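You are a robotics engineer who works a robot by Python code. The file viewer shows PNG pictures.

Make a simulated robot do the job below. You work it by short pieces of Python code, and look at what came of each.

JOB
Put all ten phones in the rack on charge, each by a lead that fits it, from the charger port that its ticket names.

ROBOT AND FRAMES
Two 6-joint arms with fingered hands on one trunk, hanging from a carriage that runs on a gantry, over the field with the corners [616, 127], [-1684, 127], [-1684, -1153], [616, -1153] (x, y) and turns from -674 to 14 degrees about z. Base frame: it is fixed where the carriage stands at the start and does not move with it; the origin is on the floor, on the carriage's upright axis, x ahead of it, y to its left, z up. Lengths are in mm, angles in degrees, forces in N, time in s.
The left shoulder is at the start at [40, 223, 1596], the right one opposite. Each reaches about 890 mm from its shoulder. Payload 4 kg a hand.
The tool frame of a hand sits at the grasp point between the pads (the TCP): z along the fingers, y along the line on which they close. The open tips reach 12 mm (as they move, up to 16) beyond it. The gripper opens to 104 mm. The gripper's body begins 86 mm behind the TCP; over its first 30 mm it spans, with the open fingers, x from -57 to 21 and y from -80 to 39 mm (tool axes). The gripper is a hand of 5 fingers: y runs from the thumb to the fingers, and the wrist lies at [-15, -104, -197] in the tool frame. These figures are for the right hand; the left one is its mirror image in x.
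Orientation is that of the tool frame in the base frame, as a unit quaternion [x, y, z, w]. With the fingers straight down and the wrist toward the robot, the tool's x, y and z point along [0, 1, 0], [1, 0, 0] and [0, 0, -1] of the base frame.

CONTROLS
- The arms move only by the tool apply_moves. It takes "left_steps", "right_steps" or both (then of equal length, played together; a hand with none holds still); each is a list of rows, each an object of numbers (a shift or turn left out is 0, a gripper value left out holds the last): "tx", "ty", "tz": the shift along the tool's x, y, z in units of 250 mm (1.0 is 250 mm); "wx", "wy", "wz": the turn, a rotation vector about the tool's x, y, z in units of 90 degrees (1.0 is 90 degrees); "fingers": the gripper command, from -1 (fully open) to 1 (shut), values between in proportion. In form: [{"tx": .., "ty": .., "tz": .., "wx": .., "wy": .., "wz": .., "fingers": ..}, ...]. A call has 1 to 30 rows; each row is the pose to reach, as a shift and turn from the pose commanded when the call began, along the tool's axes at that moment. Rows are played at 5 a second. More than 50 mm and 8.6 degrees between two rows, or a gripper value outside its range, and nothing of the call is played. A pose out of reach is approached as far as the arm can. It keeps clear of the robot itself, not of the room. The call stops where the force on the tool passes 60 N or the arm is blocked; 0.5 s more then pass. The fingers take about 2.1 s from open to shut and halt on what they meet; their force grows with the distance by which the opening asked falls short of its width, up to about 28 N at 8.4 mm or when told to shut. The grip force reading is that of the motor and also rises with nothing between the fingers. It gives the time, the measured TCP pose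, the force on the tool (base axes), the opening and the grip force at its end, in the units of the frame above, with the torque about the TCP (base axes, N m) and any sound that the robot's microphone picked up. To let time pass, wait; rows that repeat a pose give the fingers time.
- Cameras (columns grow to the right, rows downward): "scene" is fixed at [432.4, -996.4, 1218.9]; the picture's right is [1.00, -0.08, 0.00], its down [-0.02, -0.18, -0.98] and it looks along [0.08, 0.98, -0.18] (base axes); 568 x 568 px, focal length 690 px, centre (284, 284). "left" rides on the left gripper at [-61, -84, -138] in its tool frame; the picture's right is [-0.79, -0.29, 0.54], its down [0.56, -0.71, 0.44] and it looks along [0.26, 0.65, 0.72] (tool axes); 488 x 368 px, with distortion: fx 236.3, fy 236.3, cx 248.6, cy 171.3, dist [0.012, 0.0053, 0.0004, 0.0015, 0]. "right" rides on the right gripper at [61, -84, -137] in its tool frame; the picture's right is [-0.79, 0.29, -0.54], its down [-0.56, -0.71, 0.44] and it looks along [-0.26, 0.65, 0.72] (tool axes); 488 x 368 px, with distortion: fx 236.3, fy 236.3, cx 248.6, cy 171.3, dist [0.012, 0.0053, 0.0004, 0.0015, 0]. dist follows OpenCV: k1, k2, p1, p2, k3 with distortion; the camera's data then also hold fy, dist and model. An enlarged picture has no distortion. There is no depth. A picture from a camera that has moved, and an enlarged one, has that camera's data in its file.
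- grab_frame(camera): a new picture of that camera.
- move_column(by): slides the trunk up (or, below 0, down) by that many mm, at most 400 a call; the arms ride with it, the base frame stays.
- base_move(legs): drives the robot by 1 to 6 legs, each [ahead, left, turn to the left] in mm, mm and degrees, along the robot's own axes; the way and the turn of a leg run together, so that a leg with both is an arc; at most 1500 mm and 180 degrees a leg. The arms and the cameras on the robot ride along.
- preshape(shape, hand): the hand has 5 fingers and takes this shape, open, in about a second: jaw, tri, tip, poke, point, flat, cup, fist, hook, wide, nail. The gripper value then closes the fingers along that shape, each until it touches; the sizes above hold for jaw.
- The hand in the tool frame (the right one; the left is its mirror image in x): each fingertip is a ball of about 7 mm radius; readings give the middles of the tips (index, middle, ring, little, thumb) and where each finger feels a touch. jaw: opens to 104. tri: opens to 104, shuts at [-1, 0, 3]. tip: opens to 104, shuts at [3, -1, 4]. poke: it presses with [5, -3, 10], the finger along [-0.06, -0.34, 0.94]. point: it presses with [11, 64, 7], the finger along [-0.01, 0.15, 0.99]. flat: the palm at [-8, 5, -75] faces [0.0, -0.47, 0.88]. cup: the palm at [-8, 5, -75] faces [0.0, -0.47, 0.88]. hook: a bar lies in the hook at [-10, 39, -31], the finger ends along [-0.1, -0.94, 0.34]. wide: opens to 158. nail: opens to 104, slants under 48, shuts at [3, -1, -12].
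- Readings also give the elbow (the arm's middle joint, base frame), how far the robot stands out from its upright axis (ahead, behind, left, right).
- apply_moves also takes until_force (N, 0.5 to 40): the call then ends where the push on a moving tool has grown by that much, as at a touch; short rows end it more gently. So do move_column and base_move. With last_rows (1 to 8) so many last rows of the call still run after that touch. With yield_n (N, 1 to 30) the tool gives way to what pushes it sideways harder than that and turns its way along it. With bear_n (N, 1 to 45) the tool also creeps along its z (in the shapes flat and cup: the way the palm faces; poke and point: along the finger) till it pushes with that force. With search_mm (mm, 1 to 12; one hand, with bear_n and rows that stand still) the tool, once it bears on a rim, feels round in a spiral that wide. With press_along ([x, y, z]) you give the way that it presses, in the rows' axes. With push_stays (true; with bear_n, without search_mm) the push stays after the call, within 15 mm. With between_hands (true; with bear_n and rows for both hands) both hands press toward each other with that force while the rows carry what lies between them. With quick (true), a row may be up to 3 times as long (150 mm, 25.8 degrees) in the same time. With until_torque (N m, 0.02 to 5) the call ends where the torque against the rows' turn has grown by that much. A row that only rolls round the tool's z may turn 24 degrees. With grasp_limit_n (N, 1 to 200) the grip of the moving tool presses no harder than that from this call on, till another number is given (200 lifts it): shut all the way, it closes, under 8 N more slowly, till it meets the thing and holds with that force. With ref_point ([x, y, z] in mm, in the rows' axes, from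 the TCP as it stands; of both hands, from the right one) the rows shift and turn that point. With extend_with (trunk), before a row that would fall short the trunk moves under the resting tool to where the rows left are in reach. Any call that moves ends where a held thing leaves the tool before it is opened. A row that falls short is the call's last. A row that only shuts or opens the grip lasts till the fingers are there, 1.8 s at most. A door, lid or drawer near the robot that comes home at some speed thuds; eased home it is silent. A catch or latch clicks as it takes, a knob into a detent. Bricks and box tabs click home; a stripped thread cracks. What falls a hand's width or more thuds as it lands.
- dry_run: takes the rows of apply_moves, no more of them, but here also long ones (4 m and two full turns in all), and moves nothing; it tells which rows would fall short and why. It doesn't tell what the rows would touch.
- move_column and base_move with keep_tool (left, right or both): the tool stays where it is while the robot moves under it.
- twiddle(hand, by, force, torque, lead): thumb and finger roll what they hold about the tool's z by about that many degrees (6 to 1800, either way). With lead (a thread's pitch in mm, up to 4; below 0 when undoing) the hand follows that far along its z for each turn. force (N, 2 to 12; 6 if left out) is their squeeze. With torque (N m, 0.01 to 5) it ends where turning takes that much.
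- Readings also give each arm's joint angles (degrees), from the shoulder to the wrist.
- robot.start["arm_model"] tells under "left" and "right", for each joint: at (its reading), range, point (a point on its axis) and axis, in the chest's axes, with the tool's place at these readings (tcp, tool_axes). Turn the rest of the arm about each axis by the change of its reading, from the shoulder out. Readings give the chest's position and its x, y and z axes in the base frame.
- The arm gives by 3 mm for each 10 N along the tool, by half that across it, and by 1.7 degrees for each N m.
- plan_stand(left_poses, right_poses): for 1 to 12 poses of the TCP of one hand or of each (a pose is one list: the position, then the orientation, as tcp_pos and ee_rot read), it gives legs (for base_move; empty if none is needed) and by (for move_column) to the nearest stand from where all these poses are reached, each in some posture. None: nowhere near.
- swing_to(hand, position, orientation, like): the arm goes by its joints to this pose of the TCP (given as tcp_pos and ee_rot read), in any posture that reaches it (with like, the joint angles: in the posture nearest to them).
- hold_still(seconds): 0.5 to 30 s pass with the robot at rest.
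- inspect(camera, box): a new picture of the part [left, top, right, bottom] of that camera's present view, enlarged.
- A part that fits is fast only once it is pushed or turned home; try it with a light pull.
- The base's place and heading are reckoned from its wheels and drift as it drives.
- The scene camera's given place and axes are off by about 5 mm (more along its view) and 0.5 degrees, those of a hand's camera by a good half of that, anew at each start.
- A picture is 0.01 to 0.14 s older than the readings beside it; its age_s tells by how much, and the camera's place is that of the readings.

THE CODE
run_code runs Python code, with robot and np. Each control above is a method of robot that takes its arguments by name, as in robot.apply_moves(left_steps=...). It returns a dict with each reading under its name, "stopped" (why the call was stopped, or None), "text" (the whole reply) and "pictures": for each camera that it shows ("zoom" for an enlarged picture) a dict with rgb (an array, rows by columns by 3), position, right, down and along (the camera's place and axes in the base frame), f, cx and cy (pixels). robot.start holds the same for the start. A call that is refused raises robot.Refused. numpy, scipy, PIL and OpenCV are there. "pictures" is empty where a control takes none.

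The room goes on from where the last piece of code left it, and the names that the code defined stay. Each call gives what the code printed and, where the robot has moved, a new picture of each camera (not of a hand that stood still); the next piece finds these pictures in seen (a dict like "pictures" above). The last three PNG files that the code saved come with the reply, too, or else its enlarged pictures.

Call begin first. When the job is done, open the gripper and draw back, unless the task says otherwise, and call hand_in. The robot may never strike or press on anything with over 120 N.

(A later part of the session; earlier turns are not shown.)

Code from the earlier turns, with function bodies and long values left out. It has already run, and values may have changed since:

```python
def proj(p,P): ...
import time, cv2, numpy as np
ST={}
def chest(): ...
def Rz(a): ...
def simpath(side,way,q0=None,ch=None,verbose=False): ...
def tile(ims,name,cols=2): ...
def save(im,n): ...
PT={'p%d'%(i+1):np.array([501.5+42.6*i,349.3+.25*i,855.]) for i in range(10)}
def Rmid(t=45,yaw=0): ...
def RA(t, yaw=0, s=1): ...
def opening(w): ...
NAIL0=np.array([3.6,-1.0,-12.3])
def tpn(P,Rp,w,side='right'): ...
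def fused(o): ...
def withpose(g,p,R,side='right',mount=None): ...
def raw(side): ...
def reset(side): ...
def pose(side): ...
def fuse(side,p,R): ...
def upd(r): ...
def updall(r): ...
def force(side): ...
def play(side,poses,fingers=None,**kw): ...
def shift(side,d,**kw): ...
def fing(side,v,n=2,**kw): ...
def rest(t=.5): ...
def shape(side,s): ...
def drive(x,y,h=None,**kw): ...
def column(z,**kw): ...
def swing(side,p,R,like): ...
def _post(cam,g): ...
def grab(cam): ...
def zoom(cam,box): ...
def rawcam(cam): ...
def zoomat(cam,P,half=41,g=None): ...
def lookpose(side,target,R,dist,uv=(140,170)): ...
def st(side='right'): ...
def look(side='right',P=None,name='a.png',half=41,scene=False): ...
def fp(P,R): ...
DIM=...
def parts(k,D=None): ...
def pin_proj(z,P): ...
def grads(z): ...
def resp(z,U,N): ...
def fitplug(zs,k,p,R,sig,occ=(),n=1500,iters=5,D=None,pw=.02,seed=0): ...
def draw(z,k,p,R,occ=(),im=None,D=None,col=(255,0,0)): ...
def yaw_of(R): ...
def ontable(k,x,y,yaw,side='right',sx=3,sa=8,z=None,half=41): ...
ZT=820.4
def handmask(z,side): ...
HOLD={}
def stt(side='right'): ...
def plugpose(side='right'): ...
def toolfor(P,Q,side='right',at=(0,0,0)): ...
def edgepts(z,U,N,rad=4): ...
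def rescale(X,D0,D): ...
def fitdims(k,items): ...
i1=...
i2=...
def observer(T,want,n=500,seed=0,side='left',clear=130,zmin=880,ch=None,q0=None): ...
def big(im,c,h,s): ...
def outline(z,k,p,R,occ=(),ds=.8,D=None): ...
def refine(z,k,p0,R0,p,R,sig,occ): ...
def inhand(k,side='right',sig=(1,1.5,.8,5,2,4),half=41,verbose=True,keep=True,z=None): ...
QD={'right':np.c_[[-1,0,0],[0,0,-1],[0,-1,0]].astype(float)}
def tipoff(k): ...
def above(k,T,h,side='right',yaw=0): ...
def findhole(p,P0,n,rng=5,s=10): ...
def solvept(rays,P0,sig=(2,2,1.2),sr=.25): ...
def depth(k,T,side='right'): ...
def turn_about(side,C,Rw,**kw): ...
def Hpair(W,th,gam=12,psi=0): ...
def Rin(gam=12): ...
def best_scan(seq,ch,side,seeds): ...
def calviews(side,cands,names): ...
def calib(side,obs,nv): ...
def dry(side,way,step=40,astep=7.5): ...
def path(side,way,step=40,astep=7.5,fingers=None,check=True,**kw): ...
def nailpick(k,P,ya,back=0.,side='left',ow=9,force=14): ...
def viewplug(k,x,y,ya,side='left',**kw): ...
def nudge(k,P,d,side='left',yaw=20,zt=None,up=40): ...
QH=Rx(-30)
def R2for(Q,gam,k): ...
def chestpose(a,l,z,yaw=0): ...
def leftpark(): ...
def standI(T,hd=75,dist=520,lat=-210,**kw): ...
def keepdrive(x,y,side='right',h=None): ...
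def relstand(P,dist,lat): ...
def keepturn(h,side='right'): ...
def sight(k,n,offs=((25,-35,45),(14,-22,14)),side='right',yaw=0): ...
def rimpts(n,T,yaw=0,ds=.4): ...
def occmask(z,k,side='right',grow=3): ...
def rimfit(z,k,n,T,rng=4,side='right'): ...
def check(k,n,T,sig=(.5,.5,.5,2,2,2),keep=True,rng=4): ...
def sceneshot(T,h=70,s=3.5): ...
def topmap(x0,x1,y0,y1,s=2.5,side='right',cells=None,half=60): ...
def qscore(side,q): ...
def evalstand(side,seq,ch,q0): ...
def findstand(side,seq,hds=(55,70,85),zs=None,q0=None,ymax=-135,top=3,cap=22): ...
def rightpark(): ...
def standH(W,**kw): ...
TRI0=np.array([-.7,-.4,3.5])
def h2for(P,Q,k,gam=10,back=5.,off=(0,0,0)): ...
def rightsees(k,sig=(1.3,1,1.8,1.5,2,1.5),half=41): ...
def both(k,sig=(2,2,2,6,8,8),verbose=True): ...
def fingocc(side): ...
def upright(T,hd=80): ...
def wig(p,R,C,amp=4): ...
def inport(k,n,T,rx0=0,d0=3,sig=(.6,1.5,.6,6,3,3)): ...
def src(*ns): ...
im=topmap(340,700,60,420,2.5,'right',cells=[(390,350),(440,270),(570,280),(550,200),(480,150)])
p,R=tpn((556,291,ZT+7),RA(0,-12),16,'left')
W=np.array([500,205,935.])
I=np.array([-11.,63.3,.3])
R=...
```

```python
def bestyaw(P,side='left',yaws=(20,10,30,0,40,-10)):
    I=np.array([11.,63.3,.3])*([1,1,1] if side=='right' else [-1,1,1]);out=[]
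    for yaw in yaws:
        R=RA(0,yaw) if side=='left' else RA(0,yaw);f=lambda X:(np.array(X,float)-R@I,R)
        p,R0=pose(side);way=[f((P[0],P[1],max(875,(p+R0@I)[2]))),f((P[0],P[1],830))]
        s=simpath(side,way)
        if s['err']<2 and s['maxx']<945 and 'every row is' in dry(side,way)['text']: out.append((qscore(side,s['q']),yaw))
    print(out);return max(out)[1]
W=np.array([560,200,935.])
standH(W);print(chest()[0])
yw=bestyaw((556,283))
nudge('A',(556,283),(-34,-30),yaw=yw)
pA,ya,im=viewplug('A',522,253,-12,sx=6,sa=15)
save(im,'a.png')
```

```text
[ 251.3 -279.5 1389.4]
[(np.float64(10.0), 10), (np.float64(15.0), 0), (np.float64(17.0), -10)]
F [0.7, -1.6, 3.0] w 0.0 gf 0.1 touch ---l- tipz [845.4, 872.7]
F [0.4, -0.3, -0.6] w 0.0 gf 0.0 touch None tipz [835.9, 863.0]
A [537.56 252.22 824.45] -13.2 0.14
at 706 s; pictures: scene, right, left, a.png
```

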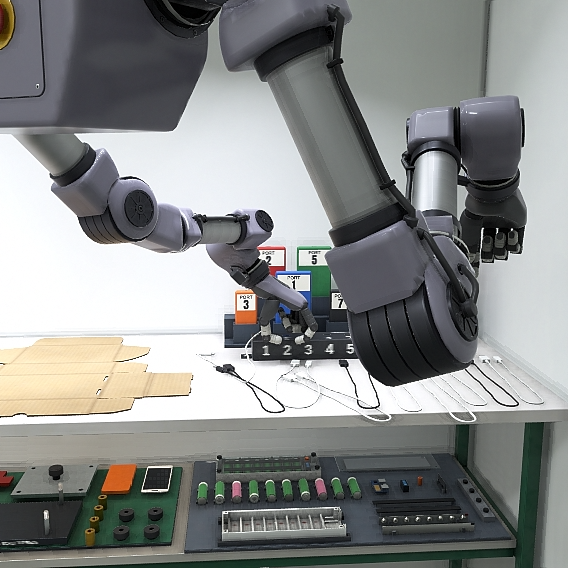

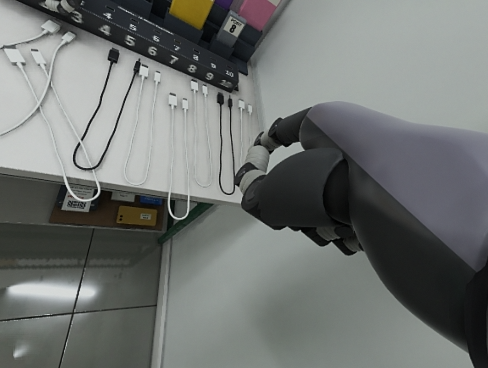

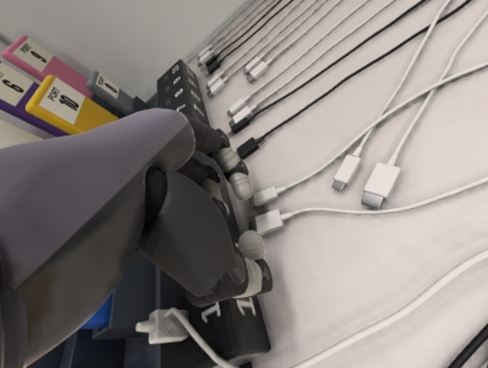

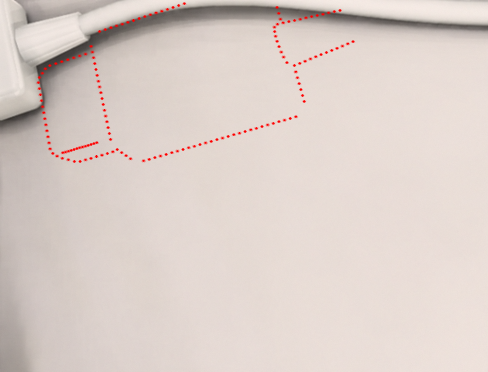

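```python
leftpark()
def standR(x,y=-170,hd=80): return drive(x-350,y,hd)
standR(556);print(chest()[0])
nudge('A',(556,283),(-32,-30),side='right',yaw=90)
im=topmap(440,700,140,340,3,'right',cells=[(525,255),(580,270)])
save(im,'a.png')
```

```text
[ 208.  -171.1 1389.1]
F [-0.7, -0.1, 0.3] w 0.0 gf 0.1 touch i---- tipz [833.8, 861.3]
F [1.1, 0.7, 3.0] w 0.0 gf 0.0 touch i---- tipz [833.7, 860.8]
at 721 s; pictures: scene, right, left, a.png
```

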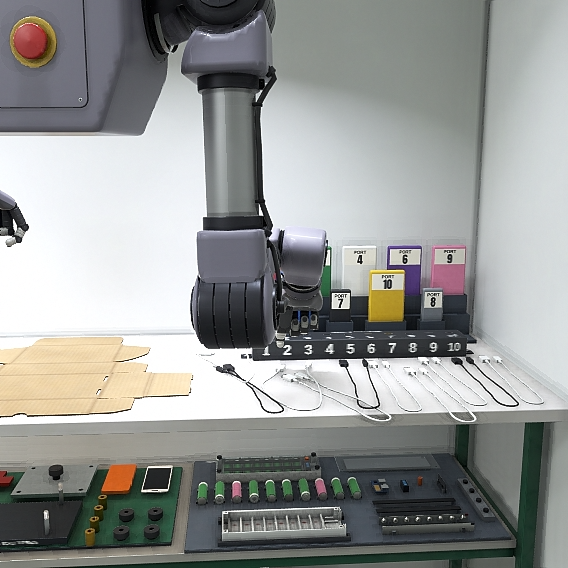

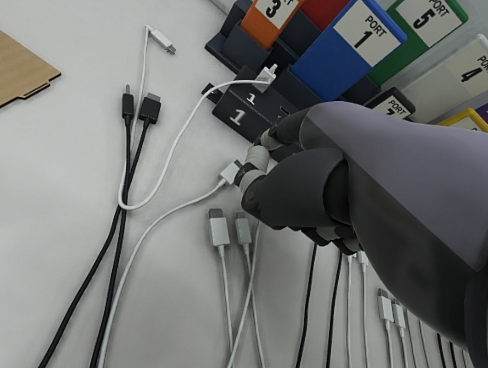

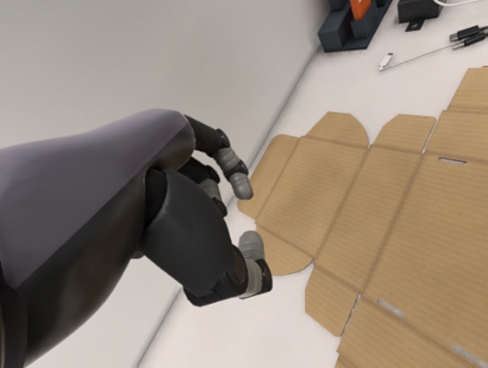

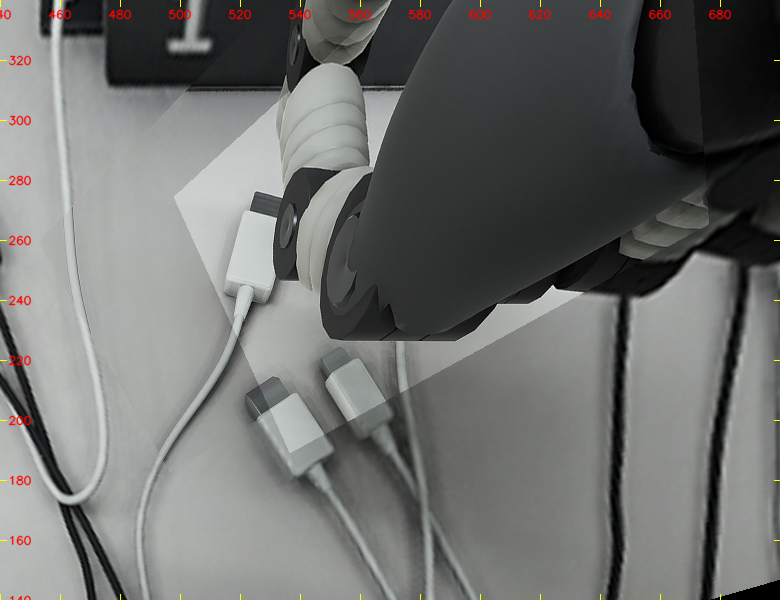

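```python
def toH(Wn):
    global W; W=np.array(Wn,float)
    p,R=pose('right');path('right',[(p+[0,-40,max(0,980-p[2])],R)])
    rightpark();standH(W)
    if ST['right_shape']!='tri': shape('right','tri')
    fing('right',opening(18))
toH((560,195,935))
pA,ya,im=viewplug('A',525,254,-14)
save(im,'a.png')
```

```text
A [525.09 255.53 824.45] -15.0 0.75
at 733 s; pictures: scene, right, left, a.png
```

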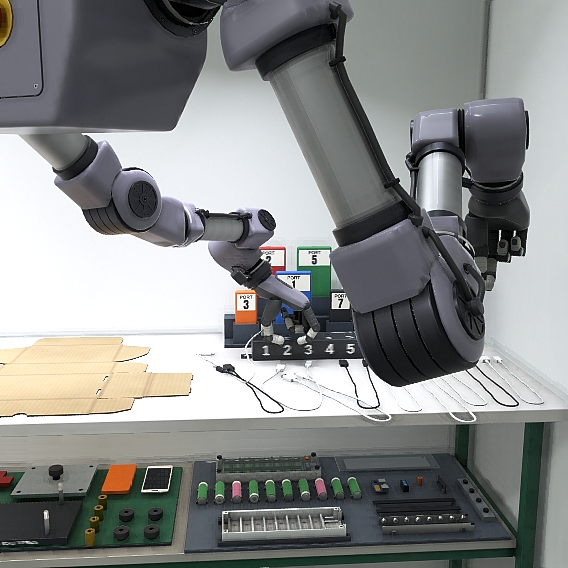

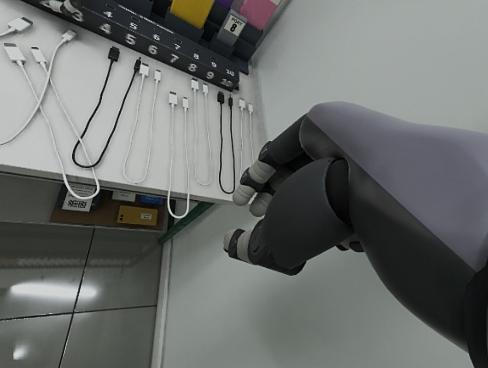

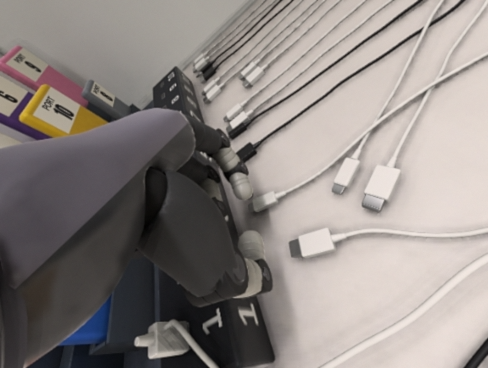

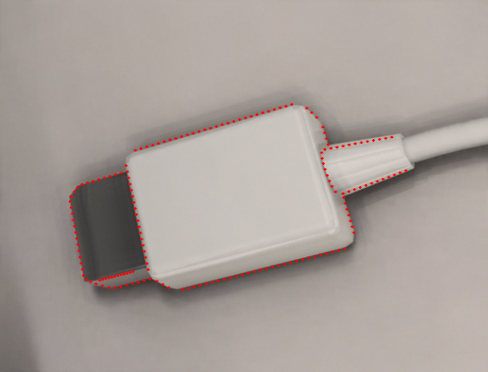

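```python
def toW(k):
    P,Q=plugpose('left')
    path('left',[toolfor(P+[0,-10,45],Q,'left'),toolfor(W,QH,'left')]);rest()
    z,im=inhand(k,'left');return im
def rightnear(k,via=(190,-160,75)):
    P,Q=plugpose('left')
    path('right',[(W+via,Rz(-15)@Rmid(35)),h2for(P,Q,k,off=(45,-55,0))]);rest()
    return rightsees(k)
nailpick('A',pA,ya,back=-7.5)
i1=toW('A')
P2,Q2,i2=rightnear('A')
tile([i1,i2],'a.png')
```

```text
F [0.4, -0.7, 0.7] w 25.3 gf 0.1 touch ---l- tipz [836.8, 836.6]
Traceback (most recent call last):
  File "code117", line 9, in <module>
    nailpick('A',pA,ya,back=-7.5)
    ~~~~~~~~^^^^^^^^^^^^^^^^^^^^^
  File "code62", line 15, in nailpick
    if min(t[2] for t in tips(side))>ZT+11: raise RuntimeError('stopped high')
                                            ^^^^^^^^^^^^^^^^^^^^^^^^^^^^^^^^^^
RuntimeError: stopped high
at 736 s; pictures: scene, left
```

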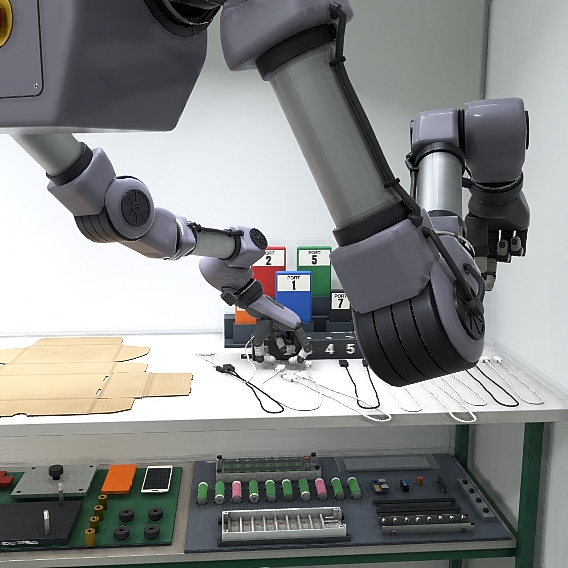

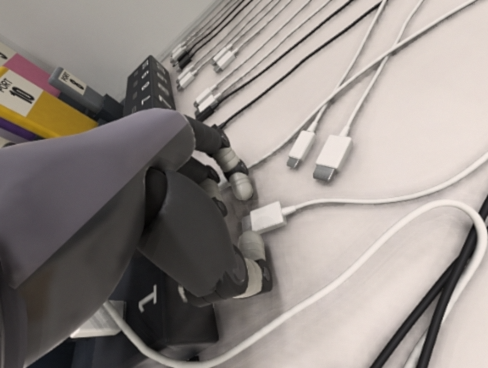

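```python
shift('left',[0,-10,50]);leftpark()
standR(556)
nudge('A',(525,255),(-6,-18),side='right',yaw=90)
toH((555,180,935))
pA,ya,im=viewplug('A',519,238,-14,sx=4,sa=12)
save(im,'a.png')
```

```text
F [-0.2, -0.4, 1.2] w 0.1 gf 0.1 touch i---- tipz [834.8, 860.7]
F [-0.1, 0.7, 2.7] w 0.1 gf 0.0 touch i---- tipz [833.2, 859.6]
A [519.31 241.02 824.45] -14.5 0.71
at 766 s; pictures: scene, right, left, a.png
```

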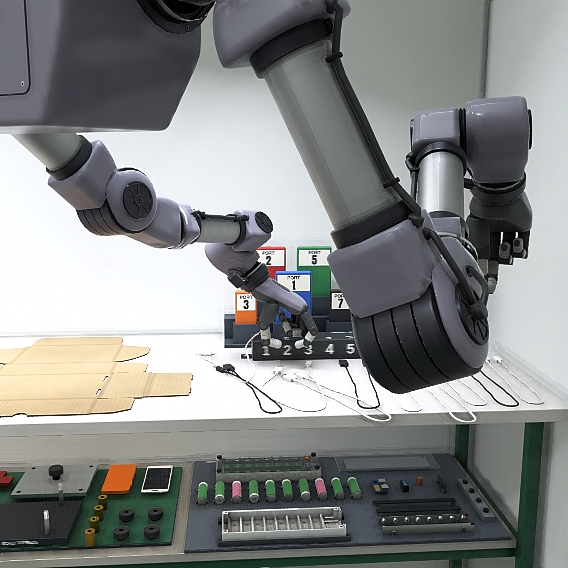

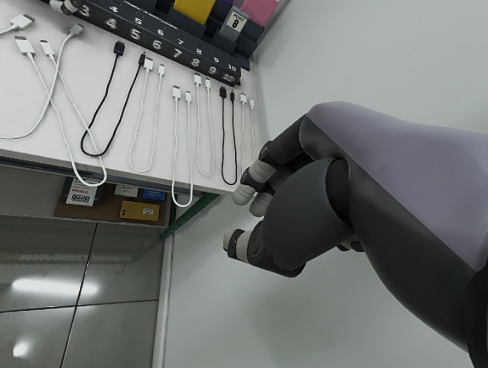

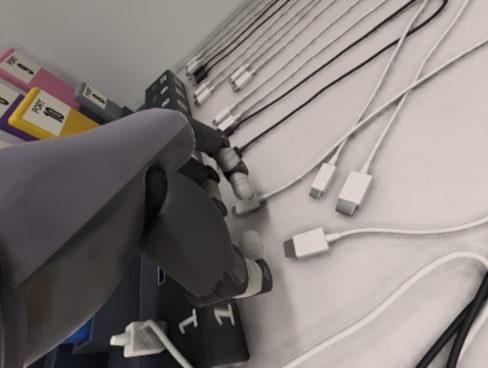

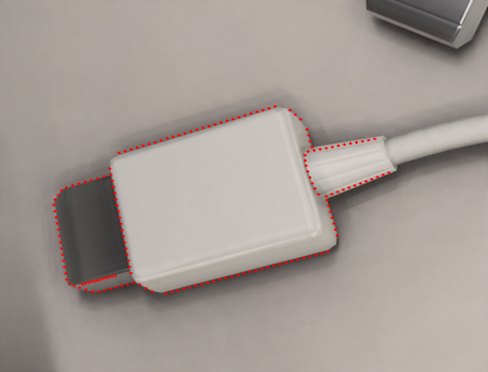

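```python
nailpick('A',pA,ya,back=-7.5)
i1=toW('A')
P2,Q2,i2=rightnear('A')
tile([i1,i2],'a.png')
```

```text
F [0.3, -0.4, 1.5] w 25.2 gf 0.0 touch ----t tipz [828.3, 826.8]
F [-0.6, -0.9, 3.3] w 11.9 gf 5.3 touch i---t tipz [826.4, 828.5]
F [-0.2, 0.2, -0.5] w 10.5 gf 14.8 touch i---t tipz [842.8, 843.0]
fit 0.45 moved [ 0.85  2.48 -0.99  0.69  1.79  0.25] sd [0.3 0.3 0.5 0.4 0.7 0.2] tips in plug [13.6  5.6  4.7] [-12.7   7.5   4.1]
R sees 0.72 [ 0.65  0.53 -0.18  1.63 -0.57 -0.15]
at 780 s; pictures: scene, right, left, a.png
```

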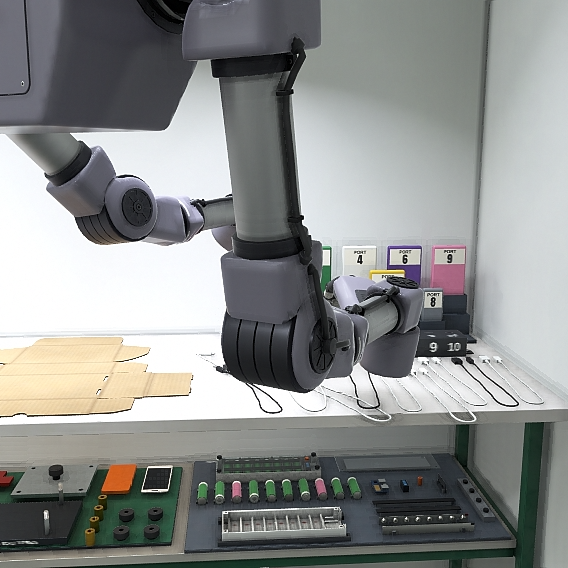

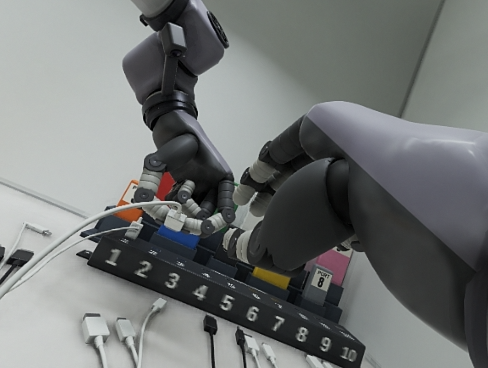

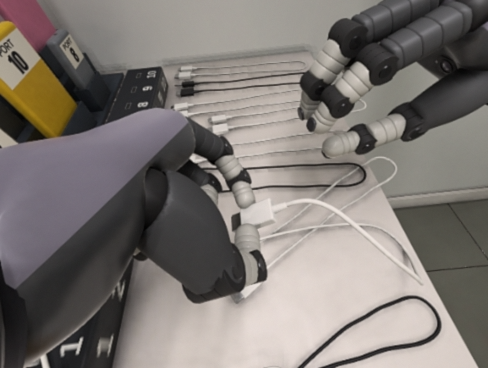

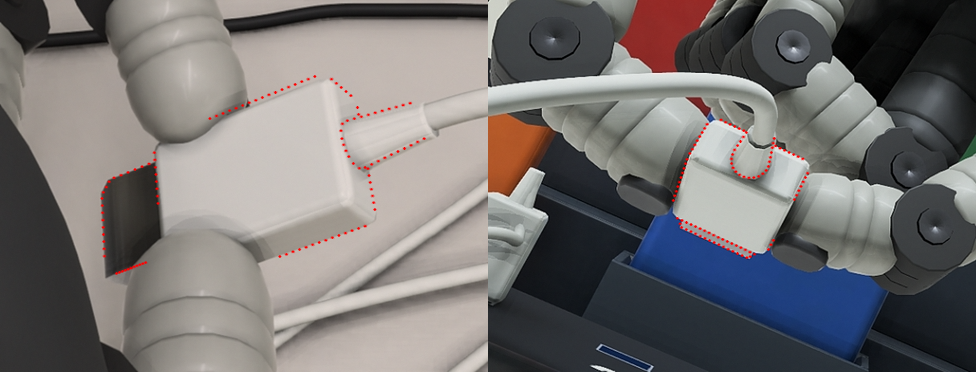

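```python
def slidein(k,P2,Q2,dx=-2.,dz=0.,back=5.,force=12):
    o=np.array([dx,0,dz])
    path('right',[h2for(P2,Q2,k,back=back,off=o+(45,-10,0))])
    r=path('right',[h2for(P2,Q2,k,back=back,off=o+(0,-8,0)),h2for(P2,Q2,k,back=back,off=o)],step=6,until_force=3);stt('right')
    p,R=pose('right');e=p-h2for(P2,Q2,k,back=back,off=o)[0];print('err',e.round(1),r['stopped'])
    if np.linalg.norm(e)>2.5: raise RuntimeError('not there')
    fing('right',1,n=4,grasp_limit_n=force);stt('right');stt('left')
    p,R=pose('right');HOLD['right']=(R.T@(P2-p),R.T@Q2)
def letgo(k):
    fing('left',opening(DIM[k]['w']+10));P,Q=plugpose('right');shift('left',Q@[-4,22,18]);stt('right')
    return both(k)
slidein('A',P2,Q2)
ims=both('A')
tile(ims,'a.png')
```

```text
F [0.2, 0.2, -0.2] w 20.5 gf 0.0 touch None tipz [948.8, 918.8]
err [-0.  -0.4  0.4] None
F [-1.4, -0.1, 0.3] w 2.7 gf 11.9 touch im--t tipz [938.0, 927.1]
F [2.1, -0.1, -1.5] w 10.1 gf 13.6 touch i---t tipz [932.8, 931.3]
L 0.75 [ 0.88  0.53 -0.94 -6.85  1.12  0.56] R 0.76 [-0.42 -0.28  1.12  1.11 -0.77  0.43] tips in plug [[-9.5, -7.8, 3.1], [6.4, -4.2, 9.7], [-2.5, -6.4, -8.8]]
at 786 s; pictures: scene, right, a.png
```

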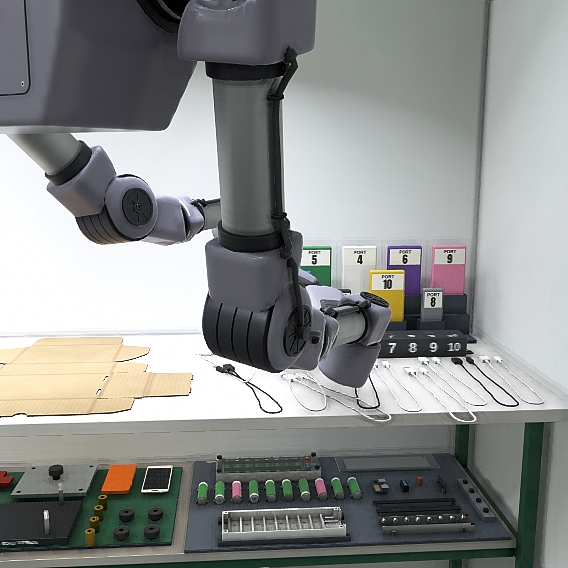

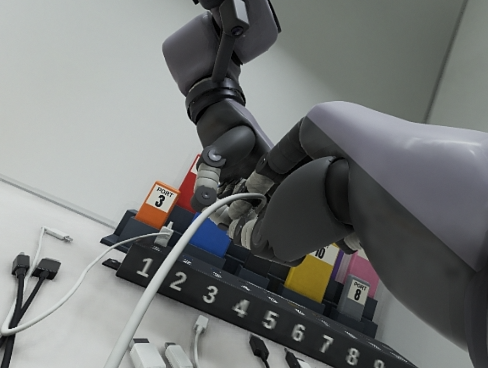

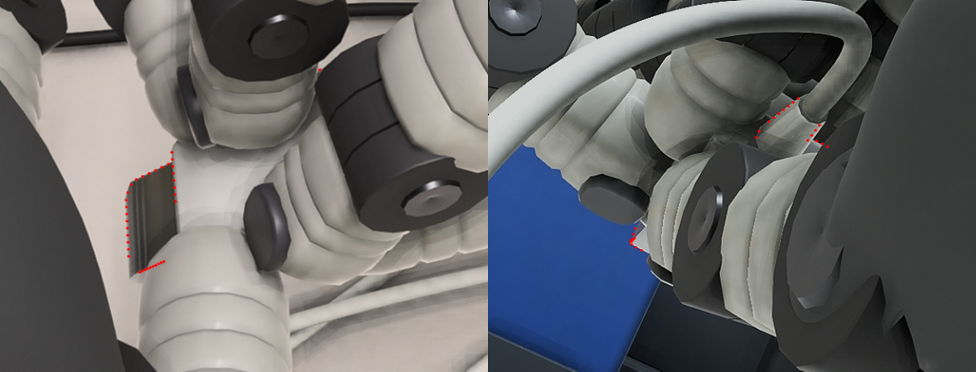

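```python
def rtips(P,Q):
    p,R=pose('right');f=np.array(ST['right_fingertips'])@R.T+p;return ((f[[0,1,4]]-P)@Q).round(1)
fing('right',opening(13),n=4);rest()
z,im=inhand('A','left');P,Q=plugpose('left');print(rtips(P,Q),ST['right_fingertips'],ST['right_grip_width'])
P3,Q3,im2=rightsees('A');print(rtips(P3,Q3))
tile([im,im2],'a.png')
```

```text
fit 0.43 moved [ 0.7   0.44 -0.57 -3.42 -0.33  0.3 ] sd [0.3 0.3 0.5 0.5 0.7 0.3] tips in plug [12.8  4.6  5.4] [-12.6   6.7   4.7]
[[ -9.2  -8.7  13.6]
 [  7.5  -5.4  14.5]
 [ -1.7  -5.2 -13.6]] [[6.6, 13.0, 2.8], [-10.4, 13.6, 3.4], [-26.1, -7.3, -54.6], [-42.1, -9.8, -62.2], [-0.8, -14.4, 2.7]] 14.7
R sees 0.65 [-0.28 -0.01  0.67  0.71  0.15 -0.17]
[[ -8.8  -8.7  13. ]
 [  7.9  -5.3  14. ]
 [ -1.3  -5.5 -14.2]]
at 789 s; pictures: scene, right, a.png
```

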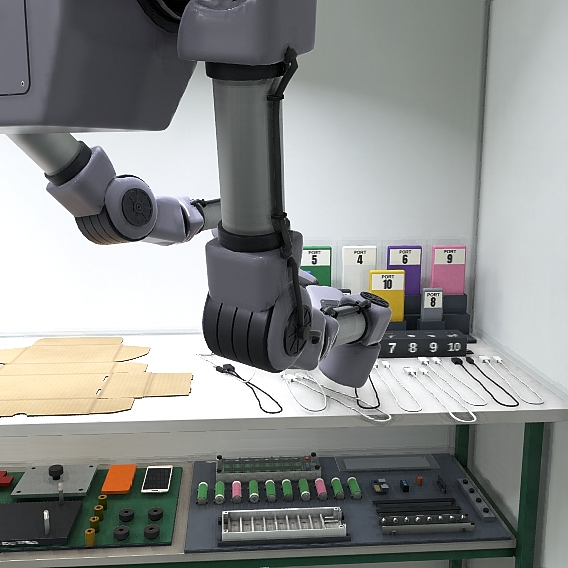

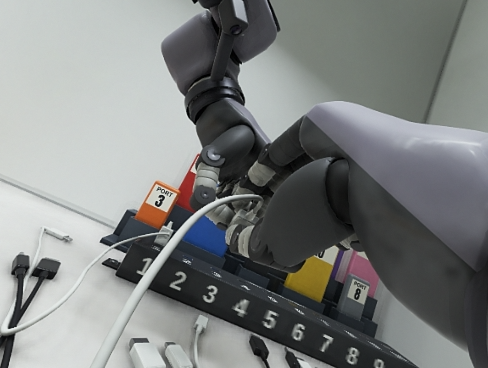

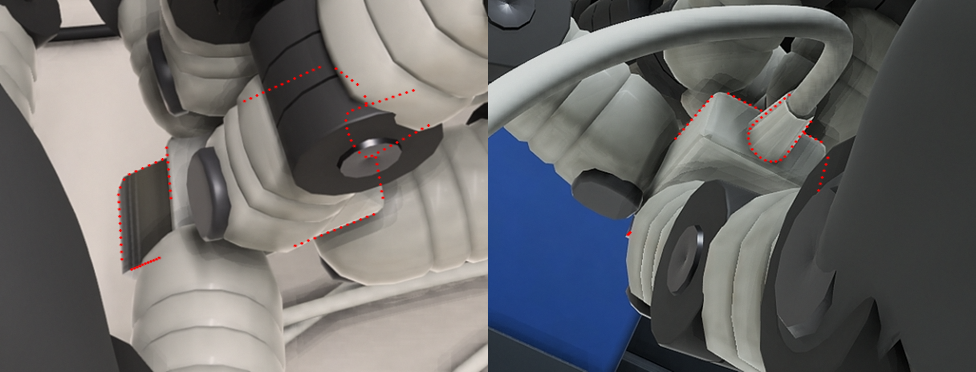

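```python
Pm=(P+P3)/2
path('right',[h2for(Pm,Q3,'A',gam=14,back=4.5,off=(-1.0,0,0))],step=3);rest();print(rtips(Pm,Q3))
fing('right',1,n=5,grasp_limit_n=6);stt('right');print(rtips(Pm,Q3),ST['right_fingertips'])
p,R=pose('right');HOLD['right']=(R.T@(Pm-p),R.T@Q3)
tile(both('A'),'a.png')
```

```text
[[ -8.8  -7.3  14.9]
 [  8.2  -2.3  14.1]
 [ -0.9  -5.3 -13.9]]
F [-0.8, 0.2, 1.3] w 3.8 gf 6.1 touch im--t tipz [942.3, 925.6]
[[-7.7 -5.4 10.1]
 [ 7.8 -1.9  9.6]
 [-1.3 -5.6 -9.5]] [[5.8, 9.6, 4.2], [-10.1, 9.1, 3.9], [-27.3, -6.1, -64.8], [-41.9, -7.3, -69.3], [-0.4, -10.0, 2.5]]
L 0.63 [-0.03 -0.19  0.22 -3.11 -0.06  0.09] R 0.67 [-0.13  0.23 -0.39 -0.08  0.09 -1.81] tips in plug [[-7.3, -6.4, 10.0], [8.1, -2.4, 9.7], [-0.9, -5.3, -9.6]]
at 792 s; pictures: scene, right, a.png
```

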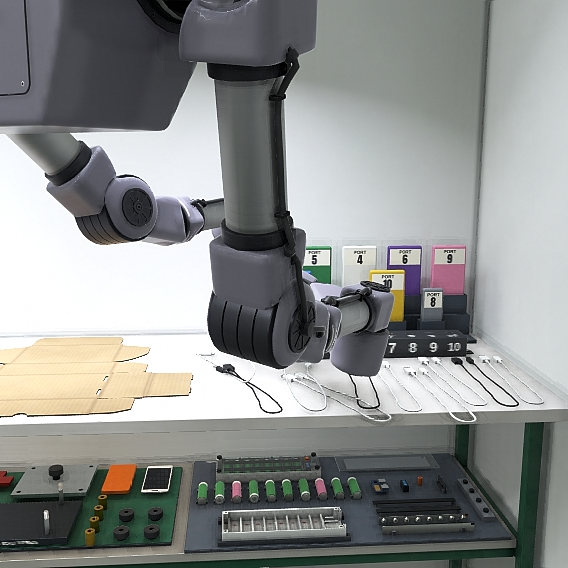

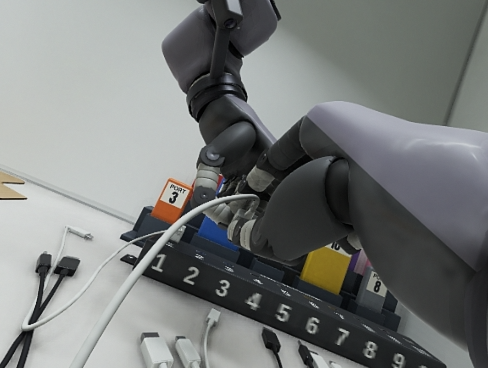

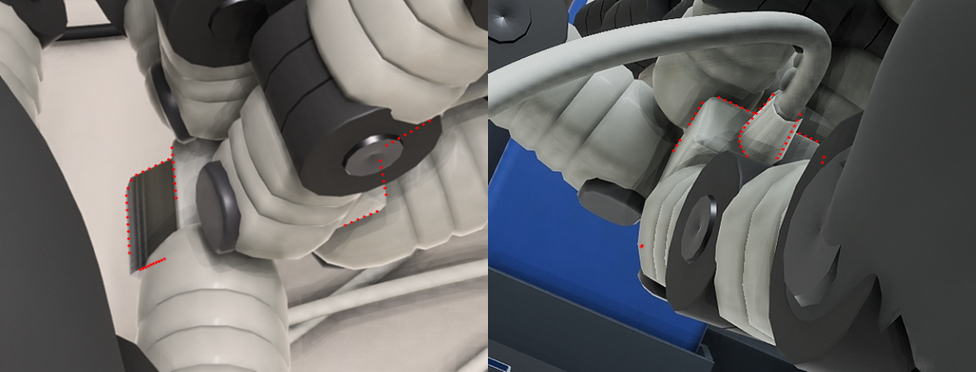

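```python
i1=letgo('A')
fing('right',1,n=4,grasp_limit_n=10);stt('right');print(ST['right_fingertips'])
i2=both('A')
tile(i1+i2,'a.png')
```

```text
F [-0.1, 0.8, -0.5] w 3.8 gf 5.8 touch im--t tipz [942.4, 925.7]
L 0.72 [ 1.51 -0.98 -0.85  2.53  3.03  1.41] R 0.68 [-1.57  0.31  0.44  0.04  0.   -2.17] tips in plug [[-7.7, -5.4, 10.2], [7.4, -1.4, 9.1], [-0.2, -5.0, -9.1]]
F [0.4, 0.0, -0.7] w 2.7 gf 9.8 touch im--t tipz [942.5, 925.8]
[[5.8, 9.6, 4.2], [-9.8, 7.7, 3.8], [-26.9, -3.8, -64.5], [-43.5, -6.9, -70.2], [-0.4, -10.0, 2.5]]
L 0.73 [ 1.22  0.09 -0.27 -1.67  0.16  1.9 ] R 0.68 [-1.33 -0.03  0.24  0.9  -0.44 -0.65] tips in plug [[-7.7, -5.4, 10.1], [7.6, -1.7, 9.1], [-0.3, -4.9, -9.1]]
at 795 s; pictures: scene, left, a.png
```

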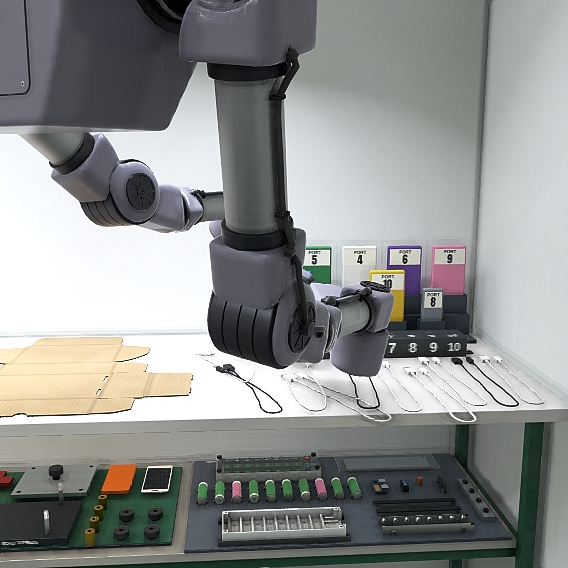

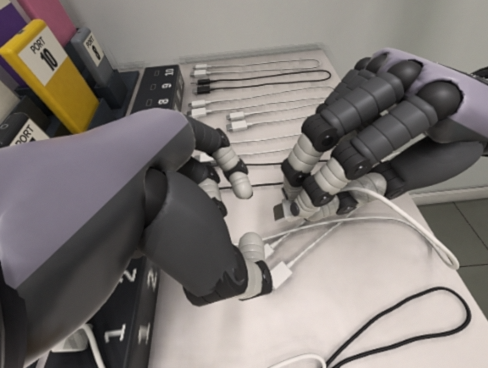

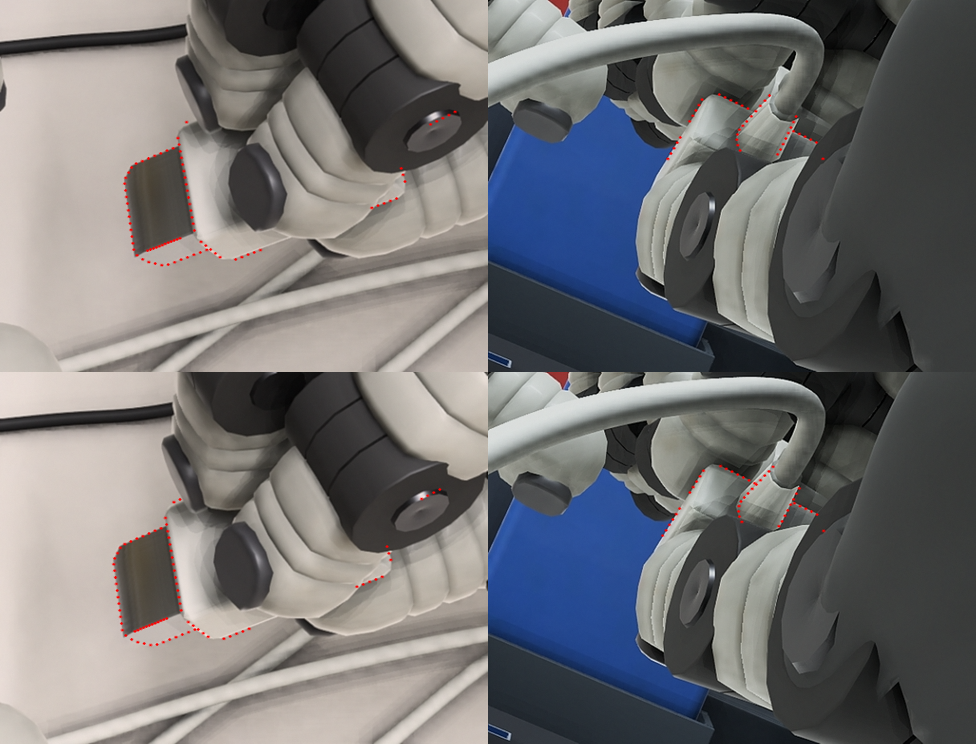

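```python
k,n='A','p2';T=PT[n].copy()
leftpark();upright(T)
keepdrive(T[0]-350,-165)
P,Q=plugpose();path('right',[above(k,np.array([T[0]+20,P[1],T[2]]),50),above(k,T+[20,-25,0],25)]);rest()
z,im=inhand(k,sig=(.7,.7,.7,3,2,2))
X,s,im2=findhole(zoomat('right',T),T,n);print(X,s,X-T)
tile([im,im2],'a.png')
```

```text
fit 0.42 moved [ 0.15  0.01 -0.32 -0.63  0.6   0.45] sd [0.1 0.6 0.4 2.3 1.  0.5] tips in plug [-8.  -6.2  8.6] [-0.4 -4.8 -8.8]
[544.4  349.88 861.7 ] 0.6474228501319885 [ 0.35 -1.25  0.  ]
at 815 s; pictures: scene, right, left, a.png
```

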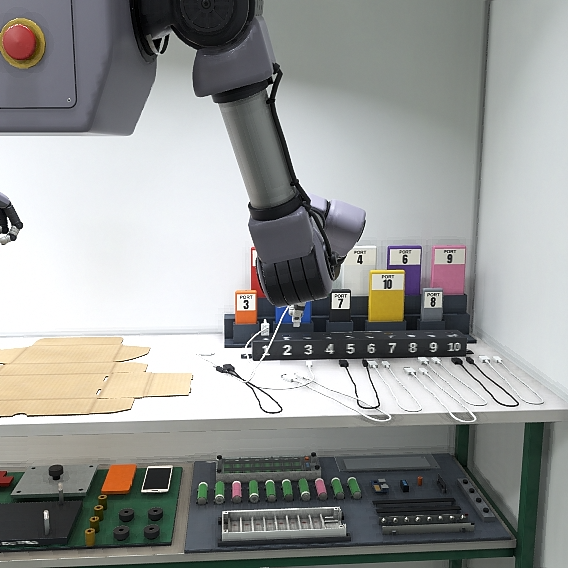

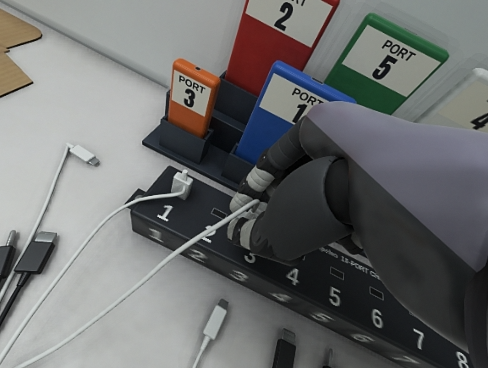

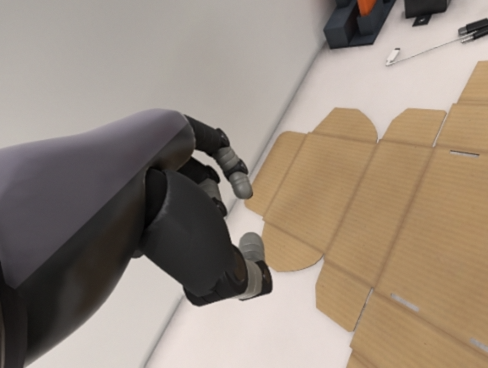

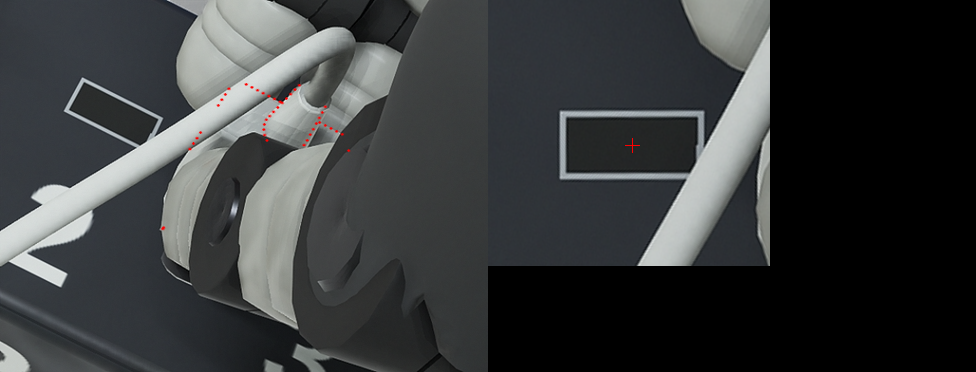

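```python
T=X.copy()
path('right',[above(k,T,18),above(k,T,4)],step=10);rest()
T2,e,im=check(k,n,T,keep=False)
tile([im,sceneshot(T)],'a.png')
```

```text
plugfit 0.43 rim 0.74 vis 0.38 T [543.6  350.08 861.7 ] tip-T [1.37 0.49 4.12] tilt [0.1 0.6 0.1]
at 817 s; pictures: scene, right, a.png
```

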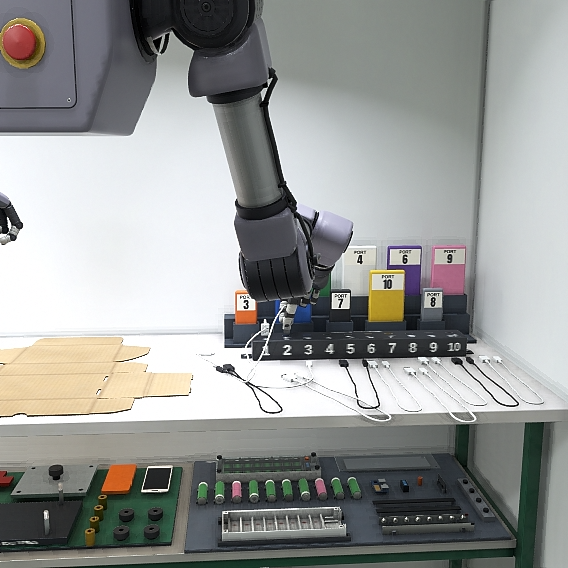

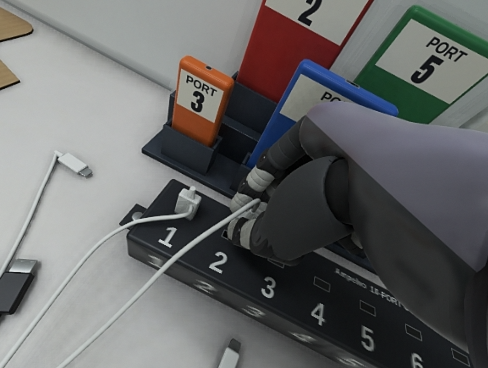

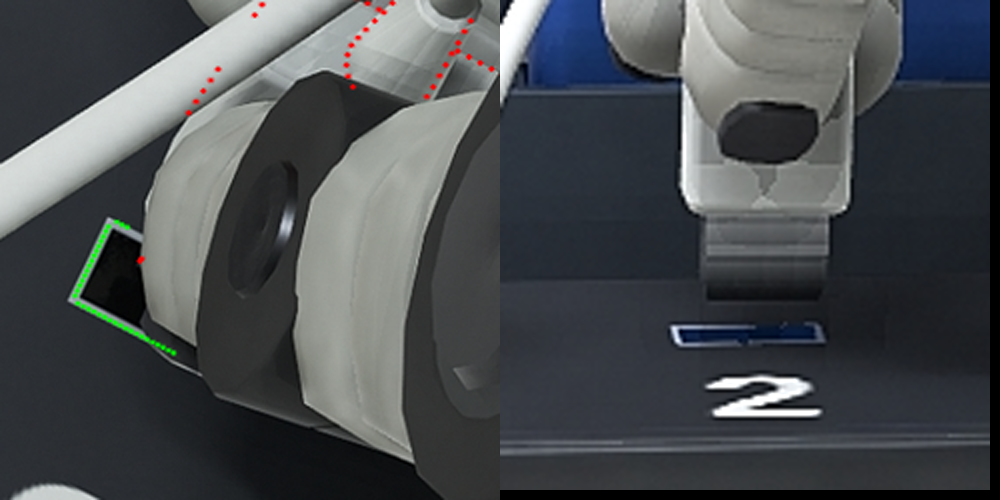

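```python
shift('right',[-e[0],-e[1],-2]);rest()
T2,e,im=check(k,n,T2,keep=False);s1=sceneshot(T)
p0,R0=pose('right');z0=p0[2]-e[2]
r=path('right',[(p0+[-e[0]*.7,-e[1]*.7,-1],R0),(p0+[-e[0]*.7,-e[1]*.7,-e[2]-6],R0)],step=.7,until_force=3);rest();stt('right');print('depth',z0-raw('right')[0][2],r['stopped'])
tile([s1,sceneshot(T)],'a.png')
```

```text
plugfit 0.40 rim 0.51 vis 0.18 T [543.55 350.98 861.7 ] tip-T [ 0.16 -0.63  1.99] tilt [0.  0.7 0.1]
F [0.0, -0.4, 0.3] w 3.5 gf 10.0 touch im--t tipz [886.7, 885.3]
depth 1.8512181086105102 stopped in row 8 (right hand): the force on the tool changed by as much as was asked; the commanded pose now lies on the row's line, as far along as the tool got
at 821 s; pictures: scene, right, a.png
```

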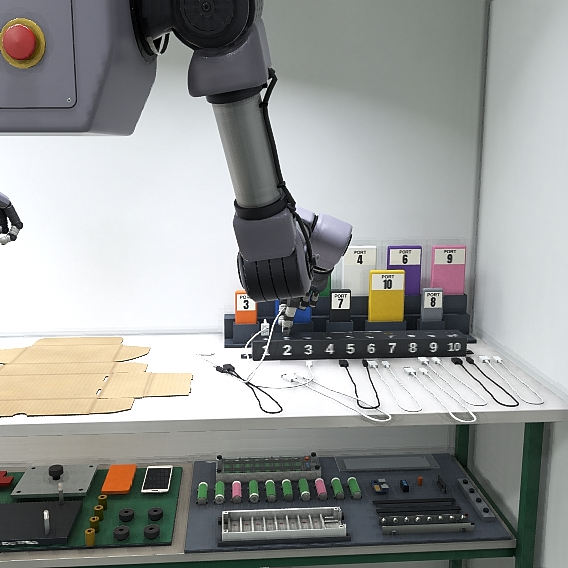

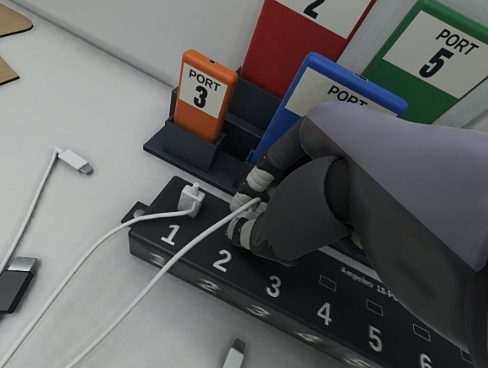

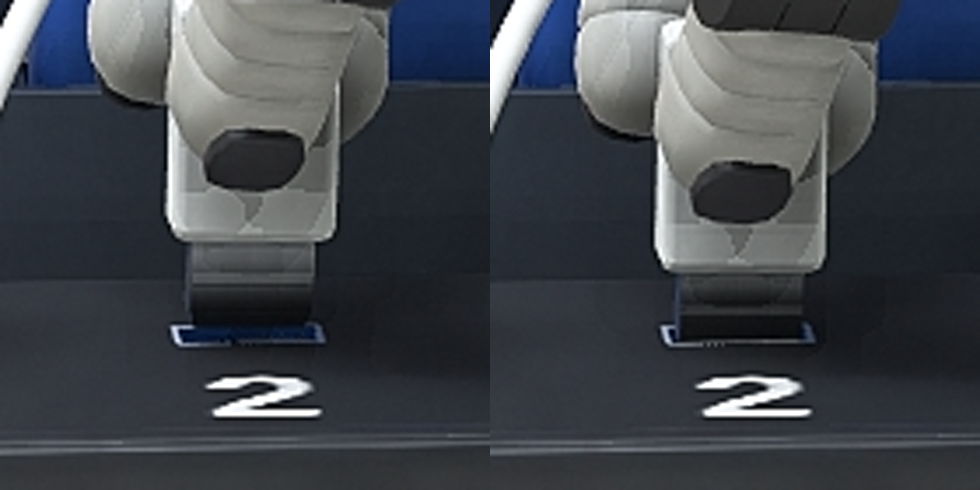

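```python
def pushin(z0,fmax=9,nmax=12,dz=.9,dmax=9,g=.5,side='right'):
    p,R=pose(side);c=p.copy();F=np.zeros(3);out=[]
    for i in range(nmax):
        c=c+[np.clip(g*F[0],-.8,.8),np.clip(g*F[1],-1,1),-dz]
        r=play(side,[(c,R)]*3);F=np.array(ST[side+'_contact_force']) if ST.get(side+'_mean force') is None else force(side)
        q=raw(side)[0];d=z0-q[2];print('%d c'%i,(c-p).round(1),'meas',(q-p).round(1),'depth %.1f'%d,'F',np.round(F,1))
        if F[2]>fmax or d>dmax: break
    return d,F
d,F=pushin(z0,fmax=8)
im,P,Q=inport(k,n,T2,0,d)
tile([im,sceneshot(T)],'a.png')
```

```text
0 c [ 0.   0.  -0.9] meas [-0.1  0.5  0. ] depth 1.9 F [ 0.9 -0.3  0.8]
1 c [ 0.5 -0.1 -1.8] meas [ 0.1  0.6 -0.2] depth 2.1 F [-0.4 -0.2  2.5]
2 c [ 0.2 -0.2 -2.7] meas [-0.8  0.1 -1.2] depth 3.1 F [-0.7 -0.3  2.6]
3 c [-0.1 -0.4 -3.6] meas [-0.7  0.4 -1.7] depth 3.6 F [1.2 0.4 4.7]
4 c [ 0.5 -0.2 -4.5] meas [ 1.6  2.  -1.1] depth 3.0 F [-0.2 -1.3  6.1]
5 c [ 0.4 -0.8 -5.4] meas [ 1.6  2.1 -1.4] depth 3.3 F [0.5 0.4 6.9]
6 c [ 0.6 -0.6 -6.3] meas [ 0.8  0.4 -1.3] depth 3.2 F [-0.4  0.7  6.4]
7 c [ 0.4 -0.3 -7.2] meas [ 0.6  0.5 -1.5] depth 3.4 F [1.3 0.3 6.3]
8 c [ 1.1 -0.1 -8.1] meas [ 1.4  2.1 -2.8] depth 4.7 F [-0.4  0.7  8.1]
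rim 0.00 fit 0.34 tip [ 1.1   3.57 -4.29] tilt [ 9.9 -1.3 -1.5]
at 828 s; pictures: scene, a.png
```

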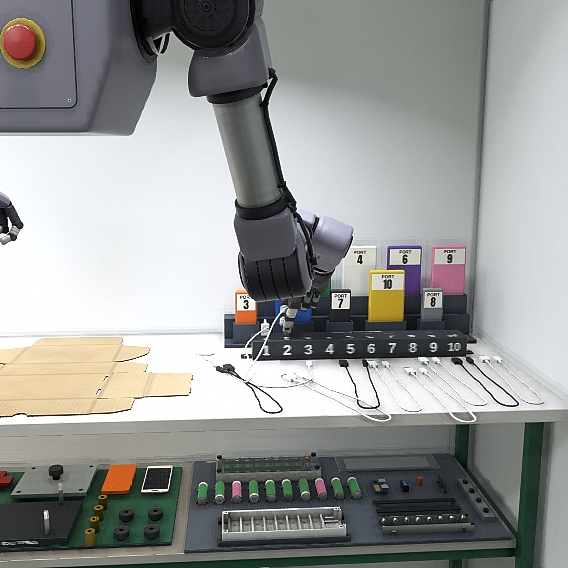

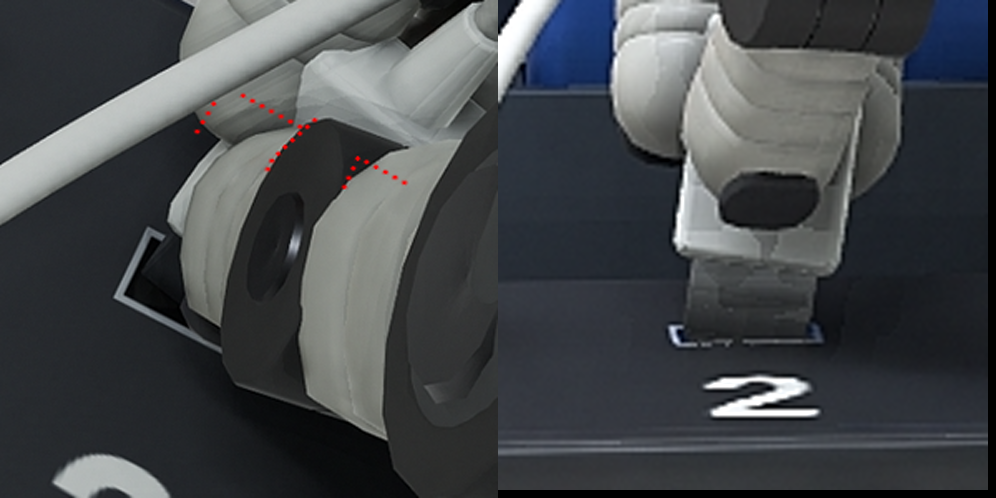

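```python
print(ST['right_fingertips'])
p,R=raw('right');path('right',[(p+[-1,-1,3],R)],step=1);rest();stt('right');print(ST['right_fingertips'])
def scz(T): return zoomat('scene',T+[0,0,15],48)
z=zoomat('right',T+[0,0,12])
tile([big(z['rgb'],proj(z,T+[0,0,14]),150,1.66),sceneshot(T)],'a.png')
```

```text
[[5.8, 5.9, 3.5], [-10.3, 8.0, 4.1], [-26.9, -3.8, -64.5], [-42.9, -7.1, -71.1], [0.2, -7.1, 2.4]]
F [0.2, -1.5, -0.2] w 2.6 gf 6.8 touch im--t tipz [887.1, 885.5]
[[5.8, 5.9, 3.5], [-10.4, 6.8, 4.0], [-26.9, -3.8, -64.5], [-42.9, -7.1, -71.1], [-0.4, -9.9, 2.8]]
at 831 s; pictures: scene, a.png
```

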